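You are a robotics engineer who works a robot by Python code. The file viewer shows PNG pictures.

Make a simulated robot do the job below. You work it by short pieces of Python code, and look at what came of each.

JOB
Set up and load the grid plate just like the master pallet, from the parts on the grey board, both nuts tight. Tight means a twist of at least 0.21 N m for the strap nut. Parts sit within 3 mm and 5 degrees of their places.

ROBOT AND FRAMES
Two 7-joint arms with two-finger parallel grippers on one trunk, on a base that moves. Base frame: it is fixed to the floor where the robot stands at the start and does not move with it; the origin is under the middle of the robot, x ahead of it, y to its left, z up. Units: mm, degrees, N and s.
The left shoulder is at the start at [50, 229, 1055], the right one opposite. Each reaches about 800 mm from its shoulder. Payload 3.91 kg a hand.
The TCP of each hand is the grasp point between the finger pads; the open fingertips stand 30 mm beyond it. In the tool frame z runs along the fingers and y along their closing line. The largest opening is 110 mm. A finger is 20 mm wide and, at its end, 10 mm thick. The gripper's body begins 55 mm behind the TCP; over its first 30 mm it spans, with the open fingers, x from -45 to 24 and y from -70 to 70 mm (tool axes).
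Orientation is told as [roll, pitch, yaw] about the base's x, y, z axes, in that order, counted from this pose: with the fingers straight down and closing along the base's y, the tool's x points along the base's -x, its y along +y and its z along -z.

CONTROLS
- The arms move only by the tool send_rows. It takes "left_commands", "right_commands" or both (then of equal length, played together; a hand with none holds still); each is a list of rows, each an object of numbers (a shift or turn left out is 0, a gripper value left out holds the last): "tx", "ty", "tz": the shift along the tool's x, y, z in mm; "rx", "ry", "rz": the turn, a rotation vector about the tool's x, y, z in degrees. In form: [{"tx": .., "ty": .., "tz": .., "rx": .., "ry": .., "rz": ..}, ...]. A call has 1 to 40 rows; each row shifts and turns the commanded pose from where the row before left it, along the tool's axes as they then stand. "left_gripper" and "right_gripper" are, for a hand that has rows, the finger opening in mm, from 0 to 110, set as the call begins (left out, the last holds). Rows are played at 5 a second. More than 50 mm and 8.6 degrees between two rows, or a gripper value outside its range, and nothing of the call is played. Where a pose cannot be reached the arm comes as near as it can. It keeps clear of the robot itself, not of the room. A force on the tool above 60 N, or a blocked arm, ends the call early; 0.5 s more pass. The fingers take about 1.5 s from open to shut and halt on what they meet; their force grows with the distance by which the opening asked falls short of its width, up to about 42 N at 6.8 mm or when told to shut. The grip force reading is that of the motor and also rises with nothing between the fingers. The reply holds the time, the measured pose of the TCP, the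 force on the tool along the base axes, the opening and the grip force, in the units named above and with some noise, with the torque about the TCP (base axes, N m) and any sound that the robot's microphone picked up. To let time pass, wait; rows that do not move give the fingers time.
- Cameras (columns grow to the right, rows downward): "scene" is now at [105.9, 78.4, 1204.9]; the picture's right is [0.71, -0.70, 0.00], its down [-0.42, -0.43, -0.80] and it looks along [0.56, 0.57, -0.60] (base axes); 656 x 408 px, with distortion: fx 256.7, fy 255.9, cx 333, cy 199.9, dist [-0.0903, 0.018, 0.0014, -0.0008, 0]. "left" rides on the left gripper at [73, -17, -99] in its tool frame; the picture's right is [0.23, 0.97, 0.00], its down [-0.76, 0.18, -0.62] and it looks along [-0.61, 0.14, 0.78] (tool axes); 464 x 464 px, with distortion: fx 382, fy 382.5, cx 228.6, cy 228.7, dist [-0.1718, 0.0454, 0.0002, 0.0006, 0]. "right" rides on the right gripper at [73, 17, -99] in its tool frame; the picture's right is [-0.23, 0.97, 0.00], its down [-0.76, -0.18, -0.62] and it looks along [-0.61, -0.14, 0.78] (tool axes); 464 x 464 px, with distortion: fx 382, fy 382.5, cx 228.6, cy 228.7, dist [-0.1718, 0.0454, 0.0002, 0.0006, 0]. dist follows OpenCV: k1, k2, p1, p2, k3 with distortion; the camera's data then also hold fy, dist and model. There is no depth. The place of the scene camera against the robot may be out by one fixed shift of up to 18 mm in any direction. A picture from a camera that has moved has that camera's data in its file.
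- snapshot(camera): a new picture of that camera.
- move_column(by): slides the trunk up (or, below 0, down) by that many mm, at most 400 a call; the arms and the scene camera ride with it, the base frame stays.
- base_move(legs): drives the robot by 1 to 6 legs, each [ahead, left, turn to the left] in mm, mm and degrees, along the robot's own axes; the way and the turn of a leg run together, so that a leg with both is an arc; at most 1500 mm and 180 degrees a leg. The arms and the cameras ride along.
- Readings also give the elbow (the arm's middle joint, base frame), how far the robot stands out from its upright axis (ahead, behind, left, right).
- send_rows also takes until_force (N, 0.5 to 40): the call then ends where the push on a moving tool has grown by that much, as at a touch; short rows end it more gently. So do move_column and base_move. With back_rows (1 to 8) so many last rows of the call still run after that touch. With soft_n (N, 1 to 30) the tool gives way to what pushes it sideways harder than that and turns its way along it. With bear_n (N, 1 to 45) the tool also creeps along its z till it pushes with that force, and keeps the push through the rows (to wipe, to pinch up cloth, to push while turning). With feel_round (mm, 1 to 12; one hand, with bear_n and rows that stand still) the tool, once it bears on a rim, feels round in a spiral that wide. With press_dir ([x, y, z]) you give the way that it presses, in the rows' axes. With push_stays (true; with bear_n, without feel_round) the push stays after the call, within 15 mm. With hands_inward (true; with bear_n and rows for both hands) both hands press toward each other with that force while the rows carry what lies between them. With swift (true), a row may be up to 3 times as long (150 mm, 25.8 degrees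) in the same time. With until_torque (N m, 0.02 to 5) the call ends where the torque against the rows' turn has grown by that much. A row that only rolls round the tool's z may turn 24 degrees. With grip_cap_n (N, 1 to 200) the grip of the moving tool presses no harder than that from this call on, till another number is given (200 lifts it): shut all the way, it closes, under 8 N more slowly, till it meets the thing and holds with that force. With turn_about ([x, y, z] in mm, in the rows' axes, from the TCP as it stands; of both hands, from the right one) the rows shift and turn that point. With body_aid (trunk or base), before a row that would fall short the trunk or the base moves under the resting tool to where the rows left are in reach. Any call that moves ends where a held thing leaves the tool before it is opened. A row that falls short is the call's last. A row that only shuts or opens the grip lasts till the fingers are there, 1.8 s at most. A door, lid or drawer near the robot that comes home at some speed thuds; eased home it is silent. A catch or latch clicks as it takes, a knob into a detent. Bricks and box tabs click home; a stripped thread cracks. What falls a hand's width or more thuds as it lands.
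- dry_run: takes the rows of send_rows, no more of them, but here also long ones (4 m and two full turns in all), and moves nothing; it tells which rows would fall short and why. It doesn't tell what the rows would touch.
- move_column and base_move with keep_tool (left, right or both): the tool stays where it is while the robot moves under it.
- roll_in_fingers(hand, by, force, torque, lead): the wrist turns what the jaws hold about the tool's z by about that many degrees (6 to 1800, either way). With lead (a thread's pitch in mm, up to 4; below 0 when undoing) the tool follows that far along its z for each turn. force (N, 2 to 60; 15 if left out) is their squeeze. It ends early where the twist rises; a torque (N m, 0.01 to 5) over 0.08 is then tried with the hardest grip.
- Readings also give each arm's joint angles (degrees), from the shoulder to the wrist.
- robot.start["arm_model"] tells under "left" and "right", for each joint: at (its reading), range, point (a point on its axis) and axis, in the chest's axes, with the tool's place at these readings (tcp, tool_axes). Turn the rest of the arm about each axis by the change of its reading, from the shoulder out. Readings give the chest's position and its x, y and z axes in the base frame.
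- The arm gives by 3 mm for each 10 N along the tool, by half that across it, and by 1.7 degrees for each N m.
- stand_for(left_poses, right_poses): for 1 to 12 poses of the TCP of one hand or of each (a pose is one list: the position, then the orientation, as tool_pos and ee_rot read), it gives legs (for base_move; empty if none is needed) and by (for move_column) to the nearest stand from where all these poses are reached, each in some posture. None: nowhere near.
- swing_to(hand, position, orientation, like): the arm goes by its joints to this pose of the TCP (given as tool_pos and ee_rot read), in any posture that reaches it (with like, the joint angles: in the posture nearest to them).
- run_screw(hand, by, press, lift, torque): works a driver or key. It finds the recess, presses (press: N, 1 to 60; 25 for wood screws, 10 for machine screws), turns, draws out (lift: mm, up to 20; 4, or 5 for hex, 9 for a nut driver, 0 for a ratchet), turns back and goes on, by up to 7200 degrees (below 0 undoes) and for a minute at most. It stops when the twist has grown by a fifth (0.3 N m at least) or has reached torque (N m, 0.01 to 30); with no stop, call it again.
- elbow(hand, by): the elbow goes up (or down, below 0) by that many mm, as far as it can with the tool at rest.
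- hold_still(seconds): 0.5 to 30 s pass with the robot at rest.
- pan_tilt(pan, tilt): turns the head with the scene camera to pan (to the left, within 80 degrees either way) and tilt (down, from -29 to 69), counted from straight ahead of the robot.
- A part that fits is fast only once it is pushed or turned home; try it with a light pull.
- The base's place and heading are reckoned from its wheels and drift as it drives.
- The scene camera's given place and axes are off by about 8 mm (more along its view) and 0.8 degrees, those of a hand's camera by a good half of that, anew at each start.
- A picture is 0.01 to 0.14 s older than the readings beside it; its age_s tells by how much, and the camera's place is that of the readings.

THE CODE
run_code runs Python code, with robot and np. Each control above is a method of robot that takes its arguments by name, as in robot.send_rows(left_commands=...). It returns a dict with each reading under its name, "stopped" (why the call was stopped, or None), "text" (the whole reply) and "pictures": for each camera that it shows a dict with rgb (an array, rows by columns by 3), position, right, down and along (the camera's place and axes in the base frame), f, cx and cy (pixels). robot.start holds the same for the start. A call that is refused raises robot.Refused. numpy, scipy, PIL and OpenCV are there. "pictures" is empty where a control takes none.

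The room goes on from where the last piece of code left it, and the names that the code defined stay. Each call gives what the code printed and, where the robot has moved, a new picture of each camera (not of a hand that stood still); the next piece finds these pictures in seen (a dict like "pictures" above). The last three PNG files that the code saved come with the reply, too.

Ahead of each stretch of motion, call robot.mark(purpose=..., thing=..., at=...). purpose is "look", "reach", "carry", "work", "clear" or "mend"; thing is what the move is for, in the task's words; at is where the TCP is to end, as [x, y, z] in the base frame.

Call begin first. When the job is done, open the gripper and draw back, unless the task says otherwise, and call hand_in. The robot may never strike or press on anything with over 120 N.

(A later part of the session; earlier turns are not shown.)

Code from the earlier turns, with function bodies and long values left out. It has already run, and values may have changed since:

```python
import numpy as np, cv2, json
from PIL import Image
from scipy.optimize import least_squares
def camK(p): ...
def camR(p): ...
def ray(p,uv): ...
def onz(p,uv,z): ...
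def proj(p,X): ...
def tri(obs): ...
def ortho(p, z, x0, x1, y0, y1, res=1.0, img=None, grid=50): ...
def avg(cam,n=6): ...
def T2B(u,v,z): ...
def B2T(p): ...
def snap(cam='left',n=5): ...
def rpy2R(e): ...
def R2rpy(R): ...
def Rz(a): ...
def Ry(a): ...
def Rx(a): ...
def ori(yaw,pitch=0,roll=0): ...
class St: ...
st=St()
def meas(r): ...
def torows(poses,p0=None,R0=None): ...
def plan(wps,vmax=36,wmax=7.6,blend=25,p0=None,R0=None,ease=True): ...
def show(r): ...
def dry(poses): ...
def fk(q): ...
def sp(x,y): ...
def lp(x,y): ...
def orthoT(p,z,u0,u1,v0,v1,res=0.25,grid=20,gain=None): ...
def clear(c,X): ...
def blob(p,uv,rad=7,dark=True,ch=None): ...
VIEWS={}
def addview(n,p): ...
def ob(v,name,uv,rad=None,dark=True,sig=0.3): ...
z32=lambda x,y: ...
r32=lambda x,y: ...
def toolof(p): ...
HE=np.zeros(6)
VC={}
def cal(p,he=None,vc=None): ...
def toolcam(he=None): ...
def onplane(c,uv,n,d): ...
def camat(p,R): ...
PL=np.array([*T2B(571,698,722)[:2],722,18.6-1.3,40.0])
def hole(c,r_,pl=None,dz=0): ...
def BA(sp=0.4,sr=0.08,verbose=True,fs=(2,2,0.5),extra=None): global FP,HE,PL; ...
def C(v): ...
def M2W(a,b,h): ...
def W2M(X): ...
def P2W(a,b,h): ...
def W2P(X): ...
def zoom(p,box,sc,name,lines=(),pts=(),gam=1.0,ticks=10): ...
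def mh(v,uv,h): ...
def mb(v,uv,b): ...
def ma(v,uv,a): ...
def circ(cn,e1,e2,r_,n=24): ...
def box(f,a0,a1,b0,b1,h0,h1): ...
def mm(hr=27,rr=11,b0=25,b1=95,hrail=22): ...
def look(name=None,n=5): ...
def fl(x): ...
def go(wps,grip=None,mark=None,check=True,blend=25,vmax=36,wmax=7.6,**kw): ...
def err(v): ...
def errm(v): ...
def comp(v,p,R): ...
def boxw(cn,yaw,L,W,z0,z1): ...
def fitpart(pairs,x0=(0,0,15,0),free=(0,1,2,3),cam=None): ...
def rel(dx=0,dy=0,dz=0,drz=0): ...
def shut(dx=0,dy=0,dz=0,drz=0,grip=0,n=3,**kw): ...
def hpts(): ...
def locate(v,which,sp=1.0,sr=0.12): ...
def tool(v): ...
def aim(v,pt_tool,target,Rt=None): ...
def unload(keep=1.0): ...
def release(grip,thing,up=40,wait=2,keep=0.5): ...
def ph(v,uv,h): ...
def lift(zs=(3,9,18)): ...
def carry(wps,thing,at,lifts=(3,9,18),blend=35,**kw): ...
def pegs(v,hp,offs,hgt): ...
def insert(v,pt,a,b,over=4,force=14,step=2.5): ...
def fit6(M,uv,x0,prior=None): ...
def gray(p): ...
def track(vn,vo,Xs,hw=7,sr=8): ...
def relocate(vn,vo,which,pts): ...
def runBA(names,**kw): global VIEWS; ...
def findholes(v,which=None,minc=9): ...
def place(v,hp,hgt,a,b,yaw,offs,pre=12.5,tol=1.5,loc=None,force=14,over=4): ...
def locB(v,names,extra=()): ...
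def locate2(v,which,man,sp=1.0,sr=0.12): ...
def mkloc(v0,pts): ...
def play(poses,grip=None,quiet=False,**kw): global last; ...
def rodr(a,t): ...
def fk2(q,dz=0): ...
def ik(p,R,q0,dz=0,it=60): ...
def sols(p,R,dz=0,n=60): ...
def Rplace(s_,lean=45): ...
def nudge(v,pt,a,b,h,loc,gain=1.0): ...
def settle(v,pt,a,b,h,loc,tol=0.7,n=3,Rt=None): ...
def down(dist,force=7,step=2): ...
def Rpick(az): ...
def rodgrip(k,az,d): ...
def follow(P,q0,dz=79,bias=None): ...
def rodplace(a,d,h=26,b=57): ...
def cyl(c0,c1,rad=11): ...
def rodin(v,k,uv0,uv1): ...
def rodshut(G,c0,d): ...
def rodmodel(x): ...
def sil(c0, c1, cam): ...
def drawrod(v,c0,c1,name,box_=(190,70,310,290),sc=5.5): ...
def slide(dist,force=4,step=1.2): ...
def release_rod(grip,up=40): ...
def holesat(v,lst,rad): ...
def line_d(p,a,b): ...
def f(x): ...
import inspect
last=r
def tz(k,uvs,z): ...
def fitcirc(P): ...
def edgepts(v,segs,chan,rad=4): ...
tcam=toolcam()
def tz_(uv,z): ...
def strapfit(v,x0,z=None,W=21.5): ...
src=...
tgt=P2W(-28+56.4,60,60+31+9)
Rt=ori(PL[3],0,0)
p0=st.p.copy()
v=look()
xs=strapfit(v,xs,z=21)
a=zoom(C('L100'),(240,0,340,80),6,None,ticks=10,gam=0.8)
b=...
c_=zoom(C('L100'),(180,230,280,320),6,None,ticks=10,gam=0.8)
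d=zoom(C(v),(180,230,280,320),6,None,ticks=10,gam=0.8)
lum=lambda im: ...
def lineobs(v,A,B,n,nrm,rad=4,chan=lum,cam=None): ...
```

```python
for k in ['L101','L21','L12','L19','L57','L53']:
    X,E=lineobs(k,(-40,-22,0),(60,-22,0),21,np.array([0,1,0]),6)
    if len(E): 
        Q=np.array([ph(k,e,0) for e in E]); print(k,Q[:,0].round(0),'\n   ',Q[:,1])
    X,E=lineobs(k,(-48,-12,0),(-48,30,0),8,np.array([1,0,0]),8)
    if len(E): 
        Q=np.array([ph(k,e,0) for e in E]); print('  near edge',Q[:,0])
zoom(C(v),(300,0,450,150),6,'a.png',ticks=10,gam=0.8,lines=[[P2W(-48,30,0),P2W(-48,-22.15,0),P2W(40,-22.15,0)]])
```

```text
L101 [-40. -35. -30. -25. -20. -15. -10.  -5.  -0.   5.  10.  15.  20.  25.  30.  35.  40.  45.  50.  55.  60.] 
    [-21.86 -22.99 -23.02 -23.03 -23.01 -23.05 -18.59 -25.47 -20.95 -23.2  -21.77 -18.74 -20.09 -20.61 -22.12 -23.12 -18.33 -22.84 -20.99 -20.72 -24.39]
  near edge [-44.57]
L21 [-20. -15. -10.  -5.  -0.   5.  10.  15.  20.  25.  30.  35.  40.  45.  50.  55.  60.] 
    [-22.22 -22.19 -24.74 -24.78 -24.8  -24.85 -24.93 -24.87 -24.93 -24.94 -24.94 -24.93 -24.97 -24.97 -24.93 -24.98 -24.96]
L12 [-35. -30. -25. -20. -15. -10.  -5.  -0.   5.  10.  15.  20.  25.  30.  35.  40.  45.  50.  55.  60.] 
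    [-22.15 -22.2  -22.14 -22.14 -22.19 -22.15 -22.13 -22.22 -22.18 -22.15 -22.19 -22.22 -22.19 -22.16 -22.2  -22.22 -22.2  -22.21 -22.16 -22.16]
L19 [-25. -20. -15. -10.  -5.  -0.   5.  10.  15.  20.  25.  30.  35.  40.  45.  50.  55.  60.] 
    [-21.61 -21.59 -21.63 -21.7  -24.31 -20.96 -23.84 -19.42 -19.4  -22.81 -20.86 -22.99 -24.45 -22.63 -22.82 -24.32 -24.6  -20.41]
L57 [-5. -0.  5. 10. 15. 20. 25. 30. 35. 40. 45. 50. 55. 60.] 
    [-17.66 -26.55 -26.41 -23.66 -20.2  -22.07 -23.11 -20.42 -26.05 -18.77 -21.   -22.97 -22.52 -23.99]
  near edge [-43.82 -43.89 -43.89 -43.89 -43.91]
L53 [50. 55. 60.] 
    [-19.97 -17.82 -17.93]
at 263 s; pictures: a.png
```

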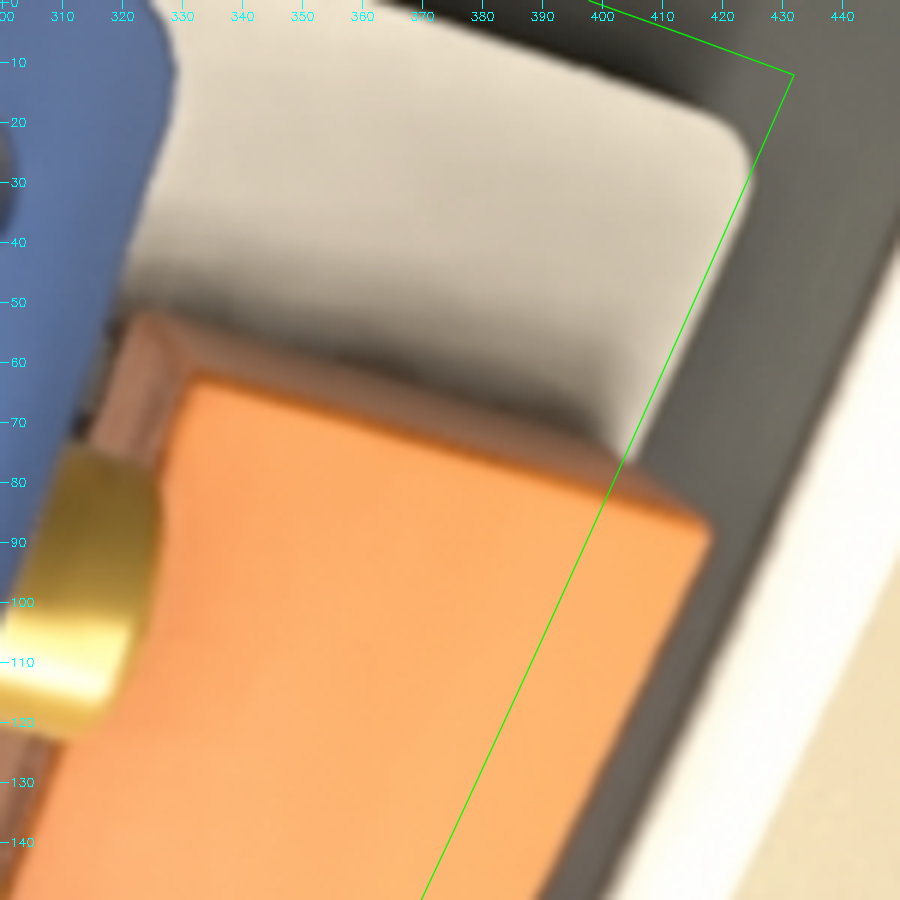

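```python
def loc3(v,lines=None,holes=((2,3),),man=(),start=None):
    p=VIEWS[v]; x=np.zeros(6) if start is None else start
    lines=lines or [((-30,142.15,0),(170,142.15,0),21,(0,1,0)),((-35,-22.15,0),(-17,-22.15,0),6,(0,1,0)),((-43.9,-14,0),(-43.9,10,0),6,(1,0,0))]
    H=[]
    for ij in holes:
        uv=proj(cal(p),hole(*ij))
        if 10<uv[0]<454 and 10<uv[1]<290: H+=holesat(v,[ij],9)
    H+=list(man)
    for it in range(3):
        c=cal(p,HE,x); O=[]
        for A,B,n,nr in lines:
            X,E=lineobs(v,A,B,n,np.array(nr,float),8 if it==0 else 3,cam=c)
            if len(E): O.append((X,E,np.array(nr,float)))
        def f(y):
            c=cal(p,HE,y); r=[]
            for X,E,nr in O:
                Q=np.array([W2P(w) for w in onz(c,E,P2W(*X[0])[2])]); r.append((Q-X)@nr/0.15)
            for m in H: r.append((proj(c,P2W(*m[0]))-m[1])/m[2])
            return np.concatenate(r+[y[:3]/1.2,y[3:]/0.12])
        o=least_squares(f,x,loss='cauchy',f_scale=2); x=o.x
    VC[v]=x; t,R=tool(v)
    print(v,'corr',x,'inliers',int((np.abs(o.fun[:-6])<2).sum()),'/',len(o.fun)-6,'| tool in plate',W2P(t),'rpy',R2rpy(R)-[0,0,PL[3]])
    return t,R
t,R=loc3(v)
for nm,uv,h in [('fence',(330,62.5),21.3),('fence',(418.5,88),21.3),('yellow',(112.8,123.3),19),('red',(107.7,244.5),19),('steel',(101.8,58.5),46)]:
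    print(nm,ph(v,uv,h))
xs=np.array([56.42,-0.32,21.0,0.15])
hn=xs[:3]+[0,0,10]; hf=hn+Rz(xs[3])@[-136,0,0]
print(W2P(t+R@hn),W2P(t+R@hf))
zoom(C(v),(255,0,315,60),12,'a.png',ticks=10,gam=0.8,lines=[[P2W(-28+3.5*np.cos(x),60+3.5*np.sin(x),60) for x in np.linspace(0,6.29,25)],[t+R@(hn+[4.55*np.cos(x),4.55*np.sin(x),0]) for x in np.linspace(0,6.29,25)]])
```

```text
L101 corr [-0.14 -0.7  -0.57 -0.02 -0.06  0.08] inliers 29 / 32 | tool in plate [ 25.4   59.12 100.56] rpy [0.15 0.05 0.1 ]
fence [-14.98  25.89  21.3 ]
fence [-15.59 -20.31  21.3 ]
yellow [ 37.82 120.21  19.  ]
red [119.35 119.58  19.  ]
steel [ -1.5  120.44  46.  ]
[-31.05  59.45  69.61] [104.95  59.58  69.48]
at 263 s; pictures: a.png
```

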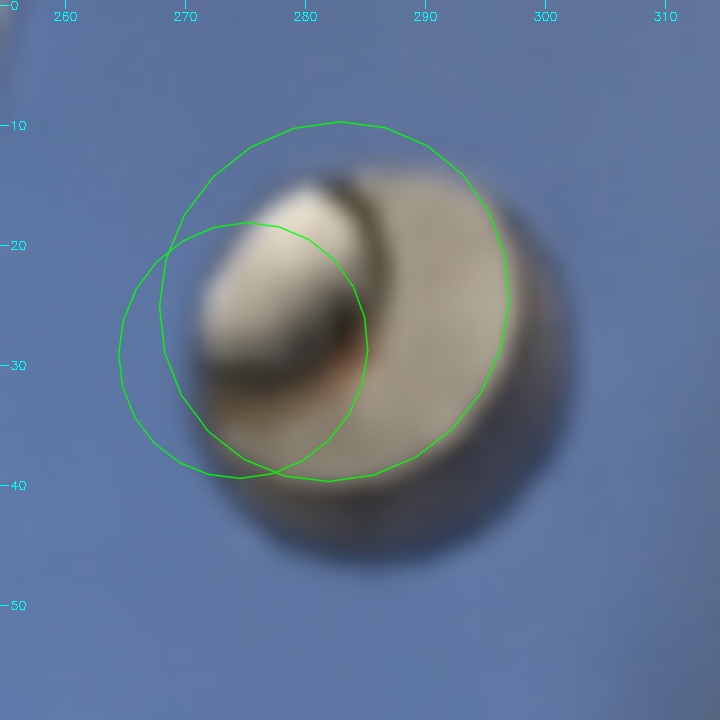

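```python
ims=[]
cand=[]
for k in VIEWS:
    if k in VC and k!=v:
        c=C(k); X=P2W(-28,60,60); d=X-c['position']
        if d@c['along']/np.linalg.norm(d)>0.7:
            uv=proj(c,X)
            if 15<uv[0]<450 and 15<uv[1]<290: cand.append((k,uv))
print([(k,u.round()) for k,u in cand])
for k,uv in cand[:12]:
    x0,y0=int(uv[0])-25,int(uv[1])-25
    im=zoom(C(k),(x0,y0,x0+50,y0+50),6,None,ticks=0,lines=[[P2W(-28+3.5*np.cos(x),60+3.5*np.sin(x),60) for x in np.linspace(0,6.29,25)]]); cv2.putText(im,k,(5,15),0,.6,(255,0,0),2); ims.append(im)
while len(ims)%4: ims.append(np.zeros_like(ims[0]))
Image.fromarray(np.vstack([np.hstack(ims[i:i+4]) for i in range(0,len(ims),4)])).save('a.png')
zoom(C(v),(70,10,170,270),4,'b.png',ticks=10,lines=[[P2W(a+r*np.cos(x),120+r*np.sin(x),h) for x in np.linspace(0,6.29,25)] for a,r,h in[(80,4,0),(40,6,19),(120,6,19),(0,8.5,46)]])
```

```text
[('L4', array([ 28., 186.])), ('L14', array([404.,  20.])), ('L15', array([407.,  35.])), ('L16', array([443.,  48.])), ('L54', array([432., 177.])), ('L57', array([392., 120.])), ('L73', array([ 41., 138.])), ('L74', array([ 30., 113.])), ('L75', array([ 26., 109.])), ('L76', array([ 24., 116.])), ('L77', array([ 73., 123.])), ('L86', array([155., 156.])), ('L87', array([151., 141.])), ('L88', array([152., 133.])), ('L89', array([148., 145.])), ('L90', array([161., 131.]))]
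at 263 s; pictures: a.png, b.png
```

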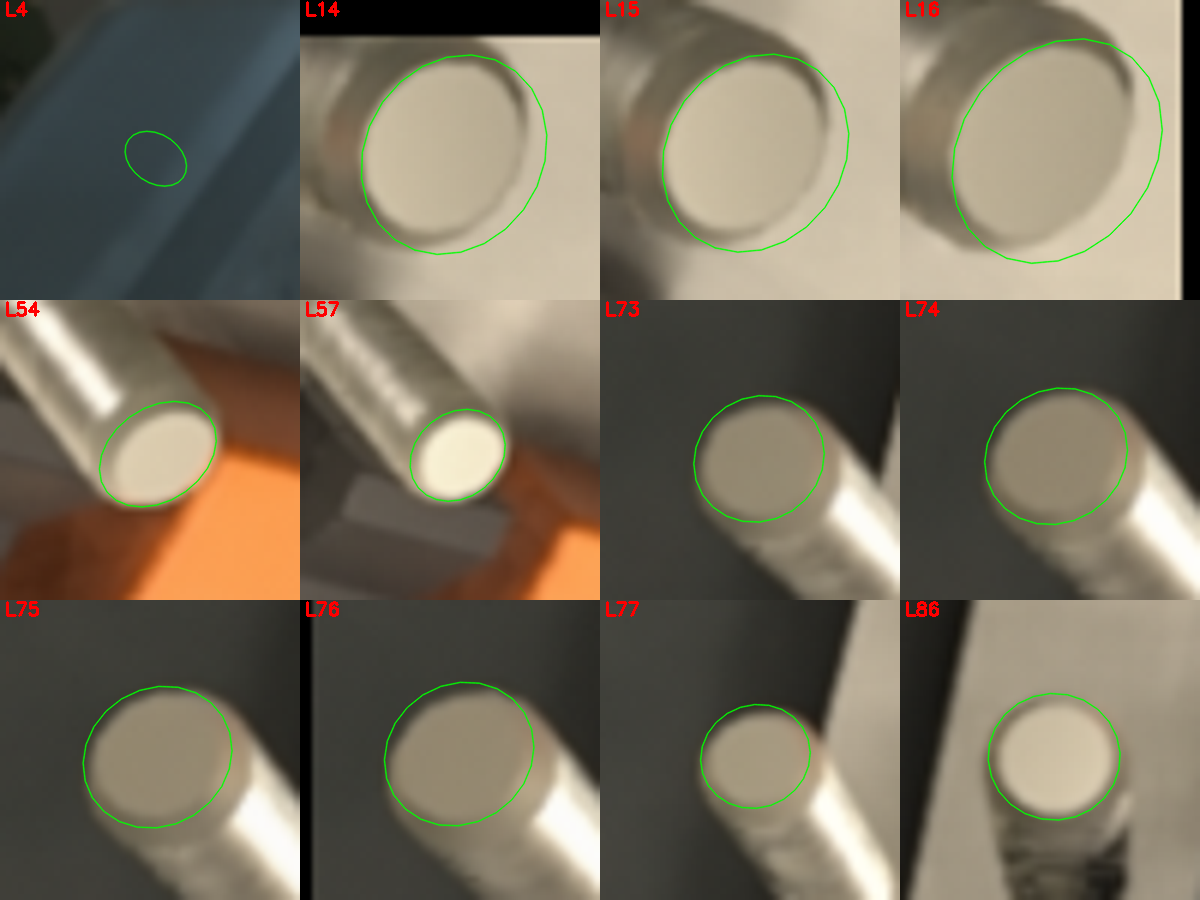

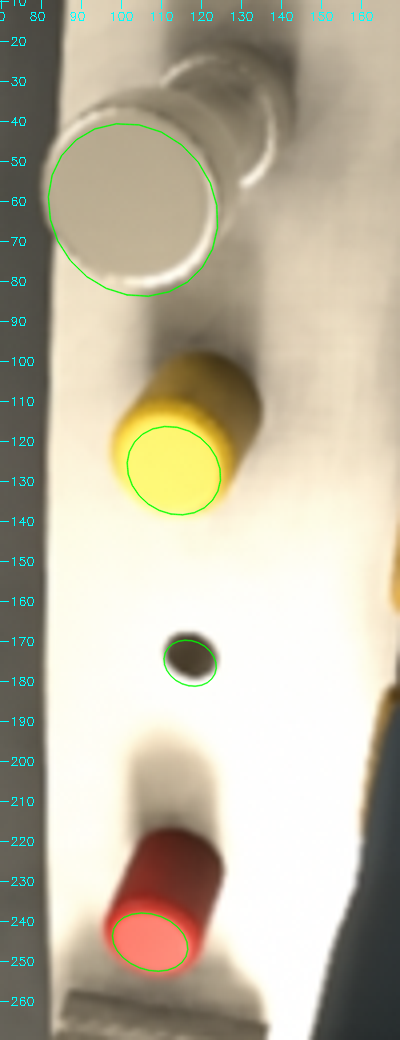

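```python
print('stud in tool',tz_((275.3,22.8),40.6),'hole',hn)
print(holesat(v,[(2,3)],9), proj(C(v),hole(2,3)))
X,E=lineobs(v,(-43.9,-14,0),(-43.9,10,0),6,np.array([1.,0,0]),3); print(X,E,[ph(v,e,0) for e in E])
for k in ['L57','L12','L21','L16','L14','L54','L53','L90','L86']:
    X,E=lineobs(k,(-44,-14,0),(-44,134,0),13,np.array([1.,0,0]),5)
    if len(E): print(k,W2P(C(k)['position']).round(),X[:,1].round(),np.array([ph(k,e,0)[0] for e in E]))
```

```text
stud in tool [55.3  -1.27 40.6 ] hole [56.42 -0.32 31.  ]
[((80, 120, 0), array([117.23, 173.36]), 0.3)] [117.03 175.36]
[[-43.9 -14.    0. ]
 [-43.9  -9.2   0. ]
 [-43.9  -4.4   0. ]
 [-43.9   0.4   0. ]
 [-43.9   5.2   0. ]] [[414.73  17.76]
 [406.3   14.64]
 [397.78  11.41]
 [389.     8.5 ]
 [380.1    5.58]] [array([-43.83, -14.  ,   0.  ]), array([-43.87,  -9.2 ,   0.  ]), array([-43.97,  -4.4 ,   0.  ]), array([-43.91,   0.4 ,   0.  ]), array([-43.85,   5.2 ,   0.  ])]
L57 [-71. 141. 210.] [ 11.  23.  35.  48.  60.  72.  85.  97. 109. 122. 134.] [-42.23 -42.25 -42.2  -42.17 -42.14 -42.18 -42.21 -42.17 -42.24 -42.21 -42.16]
L54 [-74. 142. 168.] [ 35.  48.  60.  72.  85.  97. 109. 122. 134.] [-42.17 -42.13 -42.15 -42.18 -42.17 -42.17 -42.22 -42.17 -42.22]
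L53 [-64. 175. 216.] [ 35.  48.  60.  72.  85.  97. 109. 122. 134.] [-42.3  -42.24 -42.24 -42.27 -42.28 -42.29 -42.24 -42.26 -42.25]
L90 [-16. 112. 205.] [-14.  -2.  11.  23.  35.  48.  60.  72.  85.  97. 109. 122.] [-42.03 -42.15 -42.11 -42.1  -42.09 -42.14 -42.03 -41.99 -41.95 -42.04 -41.93 -41.9 ]
L86 [-18.  95. 179.] [-14.  -2.  11.  23.  35.  48.  60.  72.  85.  97. 109.] [-42.   -42.07 -42.08 -42.09 -42.06 -42.01 -42.02 -42.09 -42.02 -42.03 -42.02]
at 263 s; pictures: none, as the robot has not moved
```

```python
exec(inspect.getsource(loc3).replace('-43.9','-42.15'))
t,R=loc3(v)
for nm,uv,h in [('fence',(330,62.5),21.3),('fence',(418.5,88),21.3),('yellow',(112.8,123.3),19),('red',(107.7,244.5),19),('steel',(101.8,58.5),46),('stud',(275.3,22.8),60),('hole',(117.23,173.36),0)]:
    print(nm,ph(v,uv,h))
print(W2P(t+R@hn),W2P(t+R@hf))
```

```text
L101 corr [ 1.56 -0.25 -0.75 -0.    0.    0.03] inliers 29 / 32 | tool in plate [ 27.15  59.2  100.38] rpy [0.19 0.1  0.04]
fence [-13.29  25.92  21.3 ]
fence [-13.84 -20.27  21.3 ]
yellow [ 39.34 120.2   19.  ]
red [120.7  119.64  19.  ]
steel [  0.09 120.41  46.  ]
stud [-28.23  60.4   60.  ]
hole [ 80.02 119.97   0.  ]
[-29.32  59.46  69.48] [106.68  59.72  69.23]
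at 263 s; pictures: none, as the robot has not moved
```

```python
hm=(hn+hf)/2
Rt=ori(PL[3]+0.12,0,0)
q=aim(v,hm,P2W(39.85,60.25,62.8),Rt)
p0,R0=st.p.copy(),st.R.copy()
play([((p0+q[0])/2,q[1]),q,q],quiet=True); show(last)
def strapview():
    v=look(); t,R=loc3(v); print(W2P(t+R@hn),W2P(t+R@hf))
    zoom(C(v),(255,0,315,60),12,'a.png',ticks=10,gam=0.8,lines=[[P2W(-28.2+4*np.cos(x),60.3+4*np.sin(x),59) for x in np.linspace(0,6.29,25)],[t+R@(hn+[4.55*np.cos(x),4.55*np.sin(x),0]) for x in np.linspace(0,6.29,25)]])
    return v,t,R
v,t,R=strapview()
```

```text
t 264.0 pos [363.0, 795.4, 817.1] rot [-0.3, -0.3, 17.2] F [0.0, -0.4, -0.5] T [0.03, -0.01, -0.01] open 20.9 gf 42.1 q [47.9, 131.1, -111.7, 111.6, 105.6, -30.9, 11.8] elb [201.1, 762.7, 1258.8] stop None
   >> ["left joints allow a turn about the tool's z of: [180.0, -200.0]"]
L102 tool [361.7 795.4 818.1] [596.5 638.5 818.1] minus cmd [-2.4  0.1 -0.5] [ 0.11 -0.27 -0.12]
L102 corr [ 0.06 -0.34  0.03 -0.01  0.02  0.09] inliers 30 / 33 | tool in plate [27.21 60.13 92.97] rpy [-0.17 -0.38  0.05]
[-29.01  60.59  61.61] [106.99  60.83  62.5 ]
at 264 s; pictures: scene, left, a.png
```

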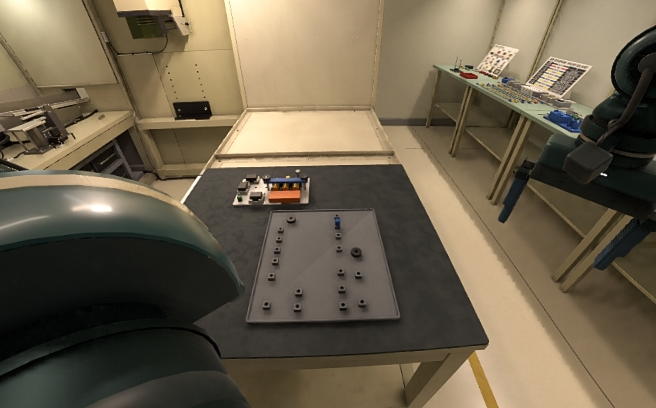

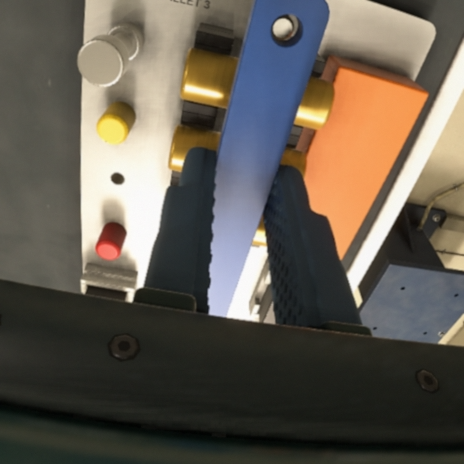

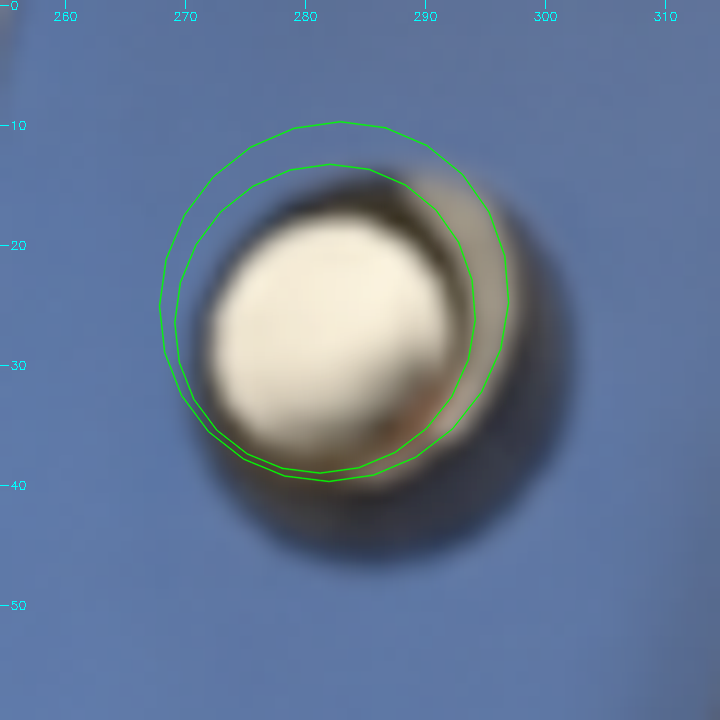

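```python
print(ph(v,(282,27.8),60))
q=aim(v,hm,P2W(39.95,60.2,61.8),ori(PL[3]+0.05,0,0)@(R.T@R))
q=(q[0],q[1])
P=[q]+[(q[0]-[0,0,z],q[1]) for z in [1.2,2.4,3.6,5]+list(np.arange(8,31,3.))]
r=play(P,until_force=6)
v,t,R=strapview()
```

```text
[-27.89  60.19  60.  ]
t 267.2 pos [365.1, 795.9, 792.6] rot [-0.3, 0.2, 17.4] F [-2.5, -0.9, 0.2] T [0.04, 0.01, 0.01] open 20.9 gf 42.1 q [48.8, 126.4, -115.2, 108.6, 105.0, -28.1, 12.9] elb [223.0, 768.2, 1244.9] stop stopped in row 13 (left hand): the force on the tool changed by as much as was asked; the commanded pose now lies on the row's line, as far along as the tool got
   >> ["left joints allow a turn about the tool's z of: [190.0, -200.0]", "stopped in row 13 (left hand): the force on the tool changed by as much as was asked; the commanded pose now lies on the row's line, as far along as the tool got"]
   cmd-meas [0. 0. 0.] [0. 0. 0.]
L103 tool [363.3 797.2 793. ] [598.6 639.7 793. ] minus cmd [-1.8  1.3  0.4] [ 0.07 -0.07  0.04]
L103 corr [ 0.08 -0.33 -0.43  0.   -0.01 -0.04] inliers 28 / 30 | tool in plate [29.3  58.93 67.44] rpy [-0.26  0.1   0.07]
[-27.18  59.47  36.55] [108.82  59.65  36.3 ]
at 267 s; pictures: scene, left, a.png
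```

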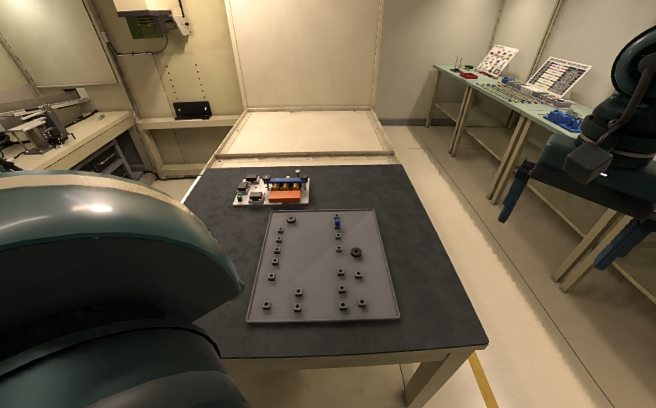

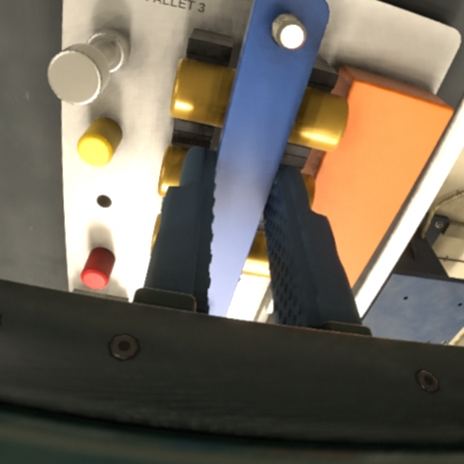

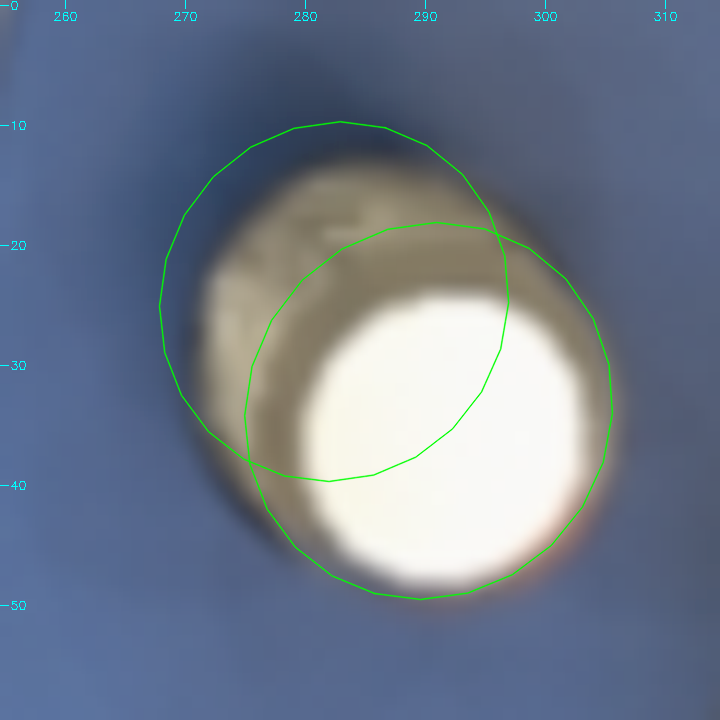

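```python
release(46,'strap',up=55)
v=look(); t,R=loc3(v)
ln=[[P2W(a+4.5*np.cos(x),60+4.5*np.sin(x),45.8) for x in np.linspace(0,6.29,25)] for a in(-28,108)]+[[P2W(-38,49.2,45.8),P2W(118,49.2,45.8),P2W(118,70.8,45.8),P2W(-38,70.8,45.8),P2W(-38,49.2,45.8)]]
zoom(C(v),(60,0,420,320),3,'a.png',ticks=50,gam=0.8,lines=ln)
```

```text
t 269.4 pos [363.7, 794.6, 845.5] rot [-0.3, 0.2, 17.4] F [0.1, 0.1, -0.1] T [0.02, 0.02, -0.02] open 46.1 gf 0.0 q [46.9, 135.2, -107.3, 113.4, 108.2, -35.6, 9.6] elb [188.1, 754.1, 1276.6] stop None
   >> ["left joints allow a turn about the tool's z of: [180.0, -200.0]"]
   cmd-meas [1.4 1.3 2.1] [0. 0. 0.]
L104 tool [363.6 795.4 846.2] [598.3 637.9 846.2] minus cmd [-1.5 -0.5 -1.4] [ 0.09 -0.09 -0.06]
L104 corr [-1.11  0.18 -0.17  0.01  0.07  0.07] inliers 28 / 29 | tool in plate [ 28.08  59.87 120.94] rpy [-0.21  0.15  0.08]
at 269 s; pictures: scene, left, a.png
```

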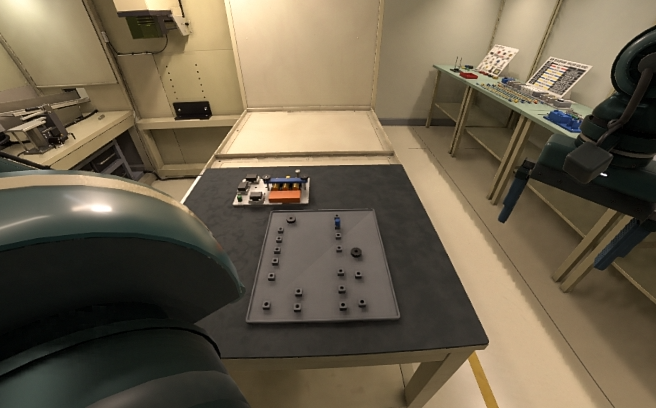

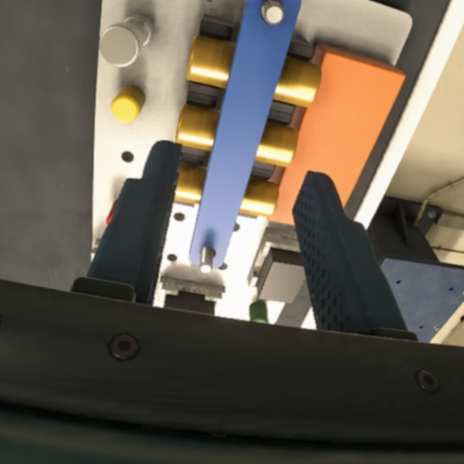

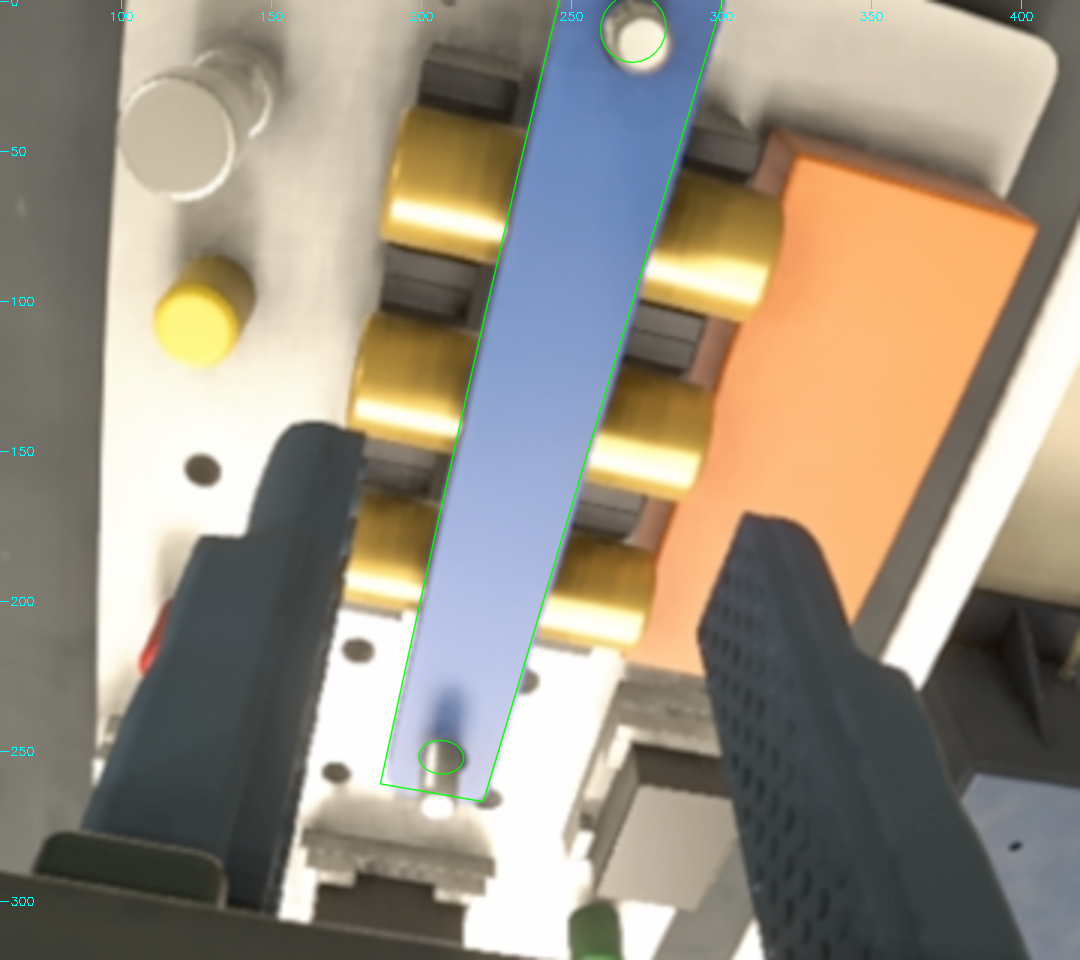

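```python
sc=snap('scene',4)
for uv in [(338.6,247.3),(337.7,234.6),(358,273),(340.3,270.5),(280,228.4),(355.7,250.8),(290.5,217.8)]:
    print(uv,B2T(onz(sc,np.array(uv),730.5)).round())
g=T2B(753.3,146.3,752.5); Rg=ori(18.6,0,0)
go([(g+[0,0,95],Rg),(g+[0,0,22],Rg),(g,Rg)],grip=46,mark=('reach','strap nut',g-[0,0,3]))
v=look()
zoom(C(v),(140,100,340,260),5,'a.png',ticks=10,gam=0.6,pts=[T2B(753.3,146.3,730.5)])
```

```text
(338.6, 247.3) [790. 209. 730.]
(337.7, 234.6) [843. 209. 730.]
(358, 273) [698. 162. 730.]
(340.3, 270.5) [707. 208. 730.]
(280, 228.4) [876. 390. 730.]
(355.7, 250.8) [775. 161. 730.]
(290.5, 217.8) [926. 362. 730.]
t 273.3 pos [665.9, 379.3, 748.4] rot [0.4, 0.0, 18.4] F [0.7, -0.7, -0.3] T [-0.02, -0.02, 0.02] open 46.1 gf 0.1 q [46.9, 48.9, -59.3, 75.4, 64.8, -80.0, 68.6] elb [465.4, 594.4, 998.8] stop None
   >> ["left joints allow a turn about the tool's z of: [240.0, -170.0]"]
   cmd-meas [ 1.4 -0.4  4.1] [-0.38 -0.13  0.2 ]
L105 tool [665.1 378.9 749.7] [751.2 147.  749.7] minus cmd [-2.2  0.  -2.8] [ 0.45  0.05 -0.02]
at 273 s; pictures: scene, left, a.png
```

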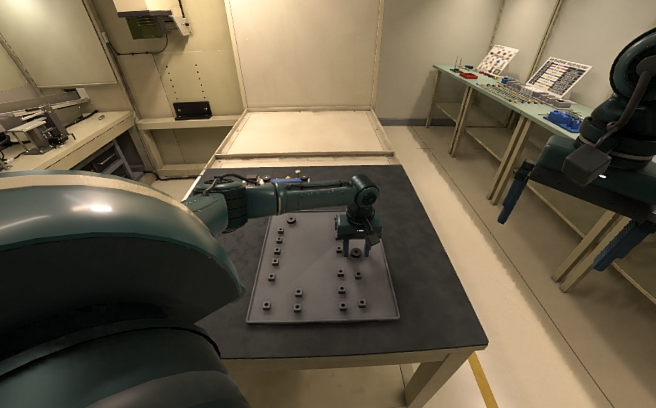

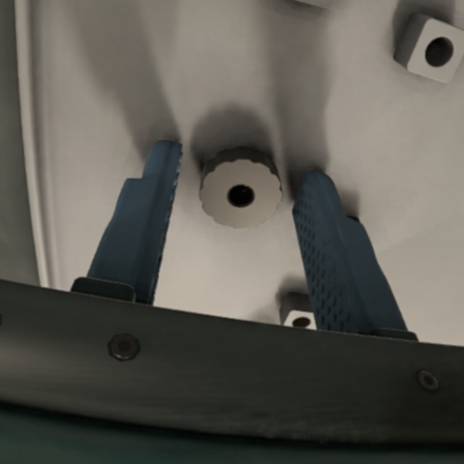

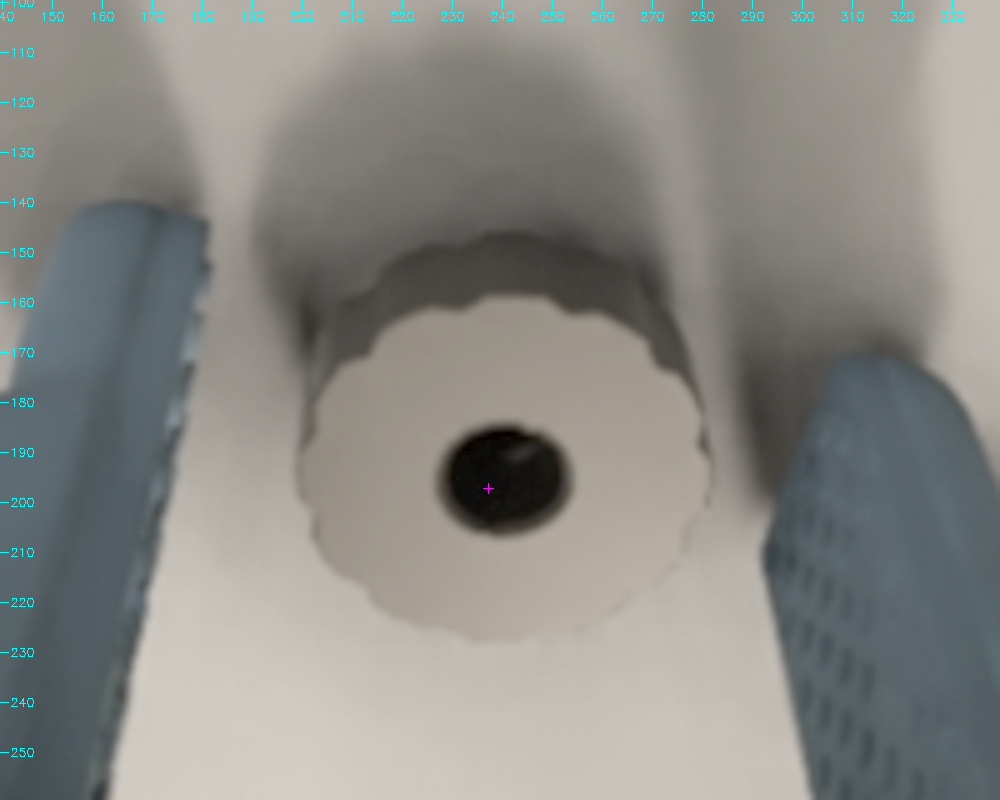

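```python
def nutfit(v,x0,zs,rad=3,skip=None,cam=None):
    """outline of the top face, and the bore, in the tool frame for assumed top heights"""
    x=np.array(x0,float)
    for it in range(2):
        segs=[]; ang=np.arange(0,360,3.)
        for a in ang:
            d=np.array([np.cos(np.radians(a)),np.sin(np.radians(a)),0]); P=x+14.8*d; uv=proj(tcam,P); n=proj(tcam,P+d)-uv; segs.append((uv,n/np.linalg.norm(n)))
        E=edgepts(v,segs,lum,rad)
        segs=[]
        for a in np.arange(0,360,15.):
            d=np.array([np.cos(np.radians(a)),np.sin(np.radians(a)),0]); P=x+5*d; uv=proj(tcam,P); n=proj(tcam,P+d)-uv; segs.append((uv,n/np.linalg.norm(n)))
        H=edgepts(v,segs,lum,rad+1)
        c,D=fitcirc(tz_(H,x[2])); x[:2]=c
    for z in zs:
        Q=tz_(E,z); c,D=fitcirc(tz_(H,z)); rr=np.linalg.norm(Q[:,:2]-c,axis=1)
        o=least_squares(lambda y:np.linalg.norm(Q[:,:2]-y[:2],axis=1)-y[2],np.r_[c,15],loss='cauchy',f_scale=0.2)
        print('z',z,'bore',c,round(D,2),'outline',o.x[:2],'mean D',round(2*o.x[2],2),'tip D',round(2*np.percentile(np.linalg.norm(Q[:,:2]-o.x[:2],axis=1),80),2))
    return ang,np.linalg.norm(Q[:,:2]-o.x[:2],axis=1)
ang,rr=nutfit(v,(-1,0,19),[18,19,20,21])
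import matplotlib; matplotlib.use('Agg'); import matplotlib.pyplot as plt
plt.figure(figsize=(10,3)); plt.plot(ang,rr,'.-'); plt.grid(); plt.xticks(range(0,361,15)); plt.savefig('b.png'); plt.close()
for z in (19,20):
    top=tz_((243,158.5),z)
    for H_ in (11,12,13): print(z,H_,top,tz_((241.5,145.8),z+H_))
```

```text
z 18 bore [-0.48 -0.06] 9.69 outline [-0.46 -0.22] mean D 29.47 tip D 29.8
z 19 bore [-1.12  0.12] 9.78 outline [-1.1  -0.04] mean D 29.72 tip D 30.06
z 20 bore [-1.75  0.3 ] 9.86 outline [-1.73  0.14] mean D 29.98 tip D 30.32
z 21 bore [-2.38  0.48] 9.95 outline [-2.36  0.32] mean D 30.24 tip D 30.58
Traceback (most recent call last):
  File "code133", line 20, in <module>
    import matplotlib; matplotlib.use('Agg'); import matplotlib.pyplot as plt
    ^^^^^^^^^^^^^^^^^
ModuleNotFoundError: No module named 'matplotlib'
at 273 s; pictures: none, as the robot has not moved
```

```python
print(' '.join('%d:%.1f'%(a,r_) for a,r_ in zip(ang,rr)))
for n_ in range(8,17):
    c=((rr-np.median(rr)).clip(-.6,.4)*np.exp(1j*n_*np.radians(ang))).mean(); print(n_,round(abs(c),3),round(np.degrees(np.angle(c))/n_,1),end=' | ')
print()
for z in (19,20):
    top=tz_((243,158.5),z)
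    for H_ in (11,12,13): print(z,H_,top,tz_((241.5,145.8),z+H_))
```

```text
0:14.9 3:14.6 6:14.6 9:15.0 12:15.3 15:15.3 18:15.3 21:15.3 24:15.3 27:15.2 30:14.8 33:14.6 36:14.6 39:15.0 42:15.2 45:15.2 48:15.2 51:15.2 54:15.2 57:15.0 60:14.7 63:14.5 66:14.6 69:14.8 72:15.1 75:15.1 78:15.1 81:15.0 84:15.1 87:15.1 90:14.3 93:14.2 96:14.2 99:14.5 102:14.8 105:15.6 108:15.7 111:15.6 114:15.6 117:15.7 120:15.0 123:14.9 126:15.0 129:15.2 132:15.3 135:15.4 138:15.5 141:15.5 144:15.6 147:15.3 150:15.2 153:15.9 156:14.5 159:14.7 162:15.1 165:15.1 168:15.1 171:15.2 174:15.3 177:15.1 180:14.7 183:14.5 186:14.5 189:14.7 192:15.0 195:15.0 198:15.0 201:15.2 204:15.1 207:15.1 210:14.9 213:14.5 216:14.4 219:14.6 222:15.1 225:15.2 228:15.3 231:15.3 234:15.3 237:15.3 240:15.1 243:14.8 246:14.6 249:14.9 252:15.2 255:15.3 258:15.3 261:15.4 264:15.4 267:15.4 270:15.3 273:15.3 276:15.5 279:15.7 282:14.8 285:14.9 288:14.9 291:15.0 294:15.0 297:15.0 300:14.7 303:14.3 306:14.3 309:14.7 312:15.1 315:15.2 318:15.2 321:15.2 324:15.2 327:15.1 330:14.8 333:14.5 336:14.5 339:14.8 342:15.2 345:15.2 348:15.2 351:15.2 354:15.3 357:15.2
8 0.018 4.7 | 9 0.043 -6.7 | 10 0.01 -17.4 | 11 0.041 13.0 | 12 0.142 -10.0 | 13 0.01 -7.2 | 14 0.021 -7.2 | 15 0.025 11.4 | 16 0.011 2.5 | 
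19 11 [13.78 -2.68 19.  ] [13.14 -2.76 30.  ]
19 12 [13.78 -2.68 19.  ] [12.68 -2.62 31.  ]
19 13 [13.78 -2.68 19.  ] [12.21 -2.48 32.  ]
20 11 [13.28 -2.53 20.  ] [12.68 -2.62 31.  ]
20 12 [13.28 -2.53 20.  ] [12.21 -2.48 32.  ]
20 13 [13.28 -2.53 20.  ] [11.75 -2.34 33.  ]
at 273 s; pictures: none, as the robot has not moved
```

```python
r=shut(-1.1,0,0,0,n=4)
v=look()
ang,rr=nutfit(v,(0,0,19),[18,19,20])
zoom(C(v),(140,100,340,260),5,'a.png',ticks=10,gam=0.6)
print(tz_((243,158.5),19))
```

```text
t 274.1 pos [668.2, 379.6, 746.6] rot [0.3, 0.0, 18.4] F [-0.1, -0.2, 0.1] T [0.0, 0.04, -0.01] open 28.2 gf 41.7 q [47.0, 48.8, -59.3, 75.1, 64.8, -79.9, 68.2] elb [464.2, 594.0, 999.2] stop None
   >> ["left joints allow a turn about the tool's z of: [240.0, -110.0]"]
   cmd-meas [ 0.1 -0.3  5.9] [-0.28 -0.1   0.2 ]
L106 tool [666.9 380.5 749.9] [753.4 148.  749.9] minus cmd [-1.4  1.3 -2.6] [ 0.44  0.12 -0.18]
z 18 bore [ 1.73 -0.1 ] 9.75 outline [ 1.83 -0.03] mean D 29.33 tip D 29.8
z 19 bore [1.12 0.08] 9.83 outline [1.21 0.14] mean D 29.58 tip D 30.06
z 20 bore [0.51 0.26] 9.92 outline [0.6  0.32] mean D 29.84 tip D 30.32
[13.78 -2.68 19.  ]
at 274 s; pictures: scene, left, a.png
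```

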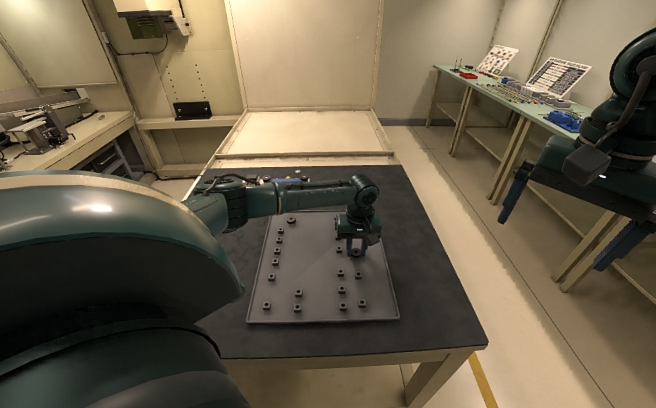

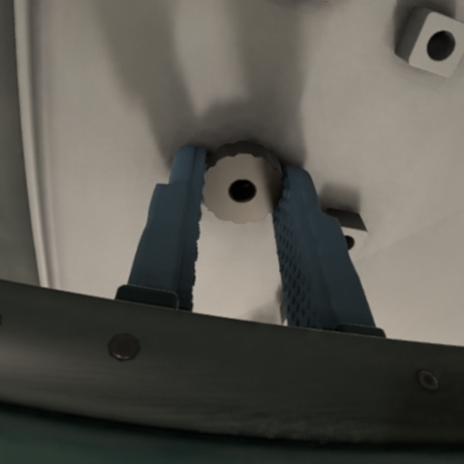

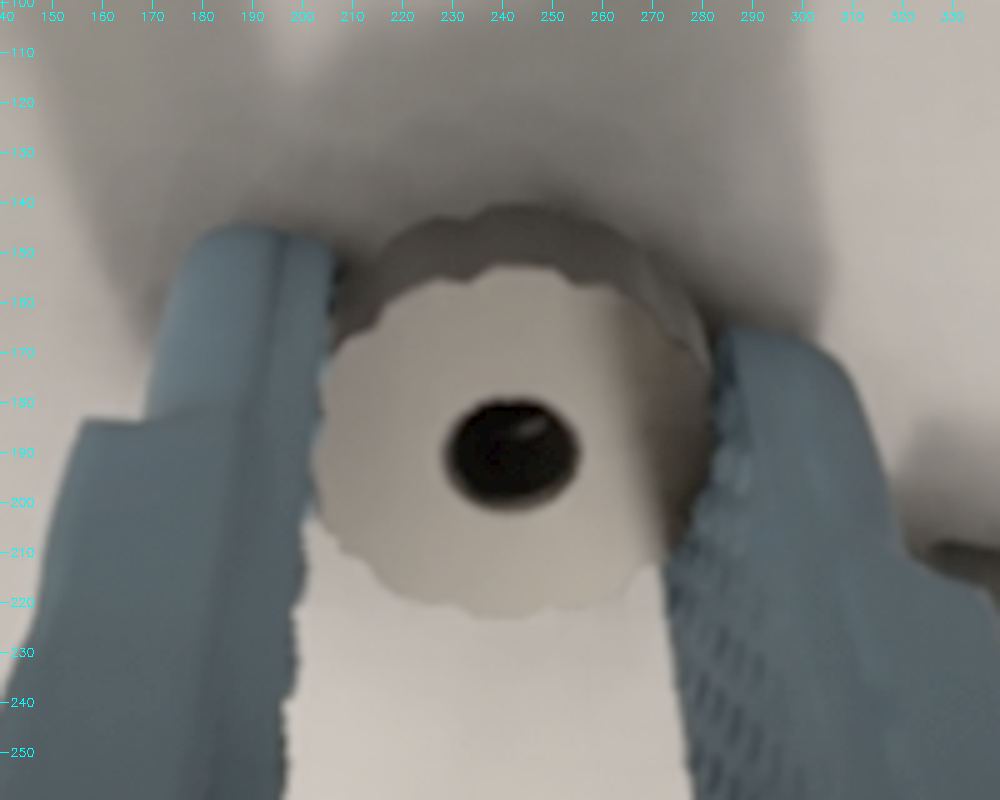

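```python
npt=np.array([1.2,-0.1,32.0])
p0=st.p.copy()
def nutplan(a,dy,h=67):
    Rt=ori(PL[3]+dy,0,0); tgt=P2W(a,60,h)-Rt@npt
    L=lift((3,9,18)); P=L+plan([(np.r_[p0[:2],835],ori(18.6+0.1*dy,0,0)),(np.r_[tgt[:2],852],ori(PL[3]+0.95*dy,0,0)),(tgt,Rt)],blend=35,p0=L[-1][0],R0=L[-1][1],vmax=34,wmax=8)
    return P,tgt,Rt
for dy in (120,150,170):
    P,tgt,Rt=nutplan(-28,dy); print(dy,len(P),dry(P)[:300])
print([j['range'] for j in robot.start['arm_model']['left']['joints']] if 'joints' in robot.start['arm_model']['left'] else robot.start['arm_model']['left'].keys())
```

```text
120 23 every row is in reach
150 23 every row is in reach
170 26 every row is in reach
dict_keys(['at', 'range', 'point', 'axis', 'slides', 'tcp', 'tool_axes'])
at 274 s; pictures: scene
```

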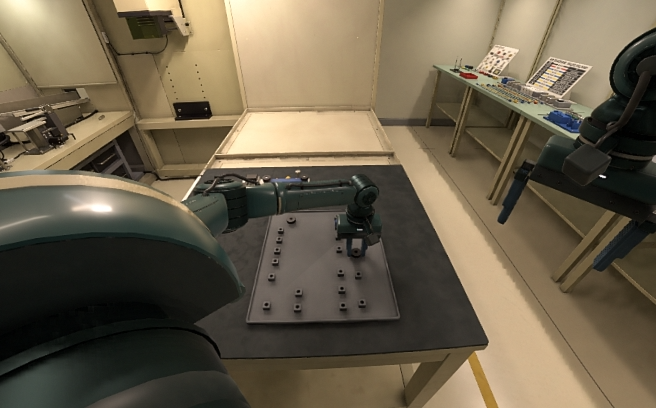

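```python
print(robot.start['arm_model']['left']['range'])
P,tgt,Rt=nutplan(-28,130)
print(follow(P,last['left_joint angles'])[::3].round())
assert dry(P).startswith('every')
robot.mark(purpose='carry',thing='strap nut',at=fl(P2W(-28,60,91)))
play(P)
v=look()
zoom(C(v),(0,0,464,330),2.4,'a.png',ticks=50,gam=0.8,pts=[P2W(-28,60,60),P2W(0,120,46),P2W(40,120,19),hole(2,3)],lines=[[P2W(100,142.15,0),P2W(-42.15,142.15,0),P2W(-42.15,-22.15,0),P2W(100,-22.15,0)]])
```

```text
[[-66.0, 170.0], [-23.0, 147.0], [-147.0, 147.0], [2.0, 144.0], [-164.0, 164.0], [-115.0, 115.0], [-172.0, 172.0]]
[[  48.   50.  -59.   77.   66.  -81.   69.    1.]
 [  50.   52.  -57.   80.   67.  -85.   73.    1.]
 [  46.   63.  -52.   96.   72.  -89.   97.    1.]
 [  33.   84.  -50.  113.   79.  -77.  120.    1.]
 [  26.  107.  -59.  125.   85.  -56.  136.    1.]
 [  26.  124.  -77.  130.   88.  -37.  144.    1.]
 [  29.  134.  -96.  129.   97.  -25.  139.    1.]
 [  37.  139. -113.  121.  111.  -22.  131.    1.]]
t 279.2 pos [308.2, 778.5, 822.7] rot [-0.2, -0.4, 147.3] F [-0.1, 0.0, -0.2] T [0.02, -0.02, 0.0] open 28.2 gf 41.9 q [37.2, 134.5, -115.5, 119.8, 107.3, -18.6, 139.2] elb [211.2, 746.5, 1297.6] stop None
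   >> ["left joints allow a turn about the tool's z of: [310.0, -80.0]"]
   cmd-meas [-0.3  0.9  1.4] [-0.38 -0.23  0.03]
L107 tool [306.  779.5 823.4] [538.6 641.2 823.4] minus cmd [-1.9  0.2 -0.7] [ 0.19  0.25 -0.03]
at 279 s; pictures: scene, left, a.png
```

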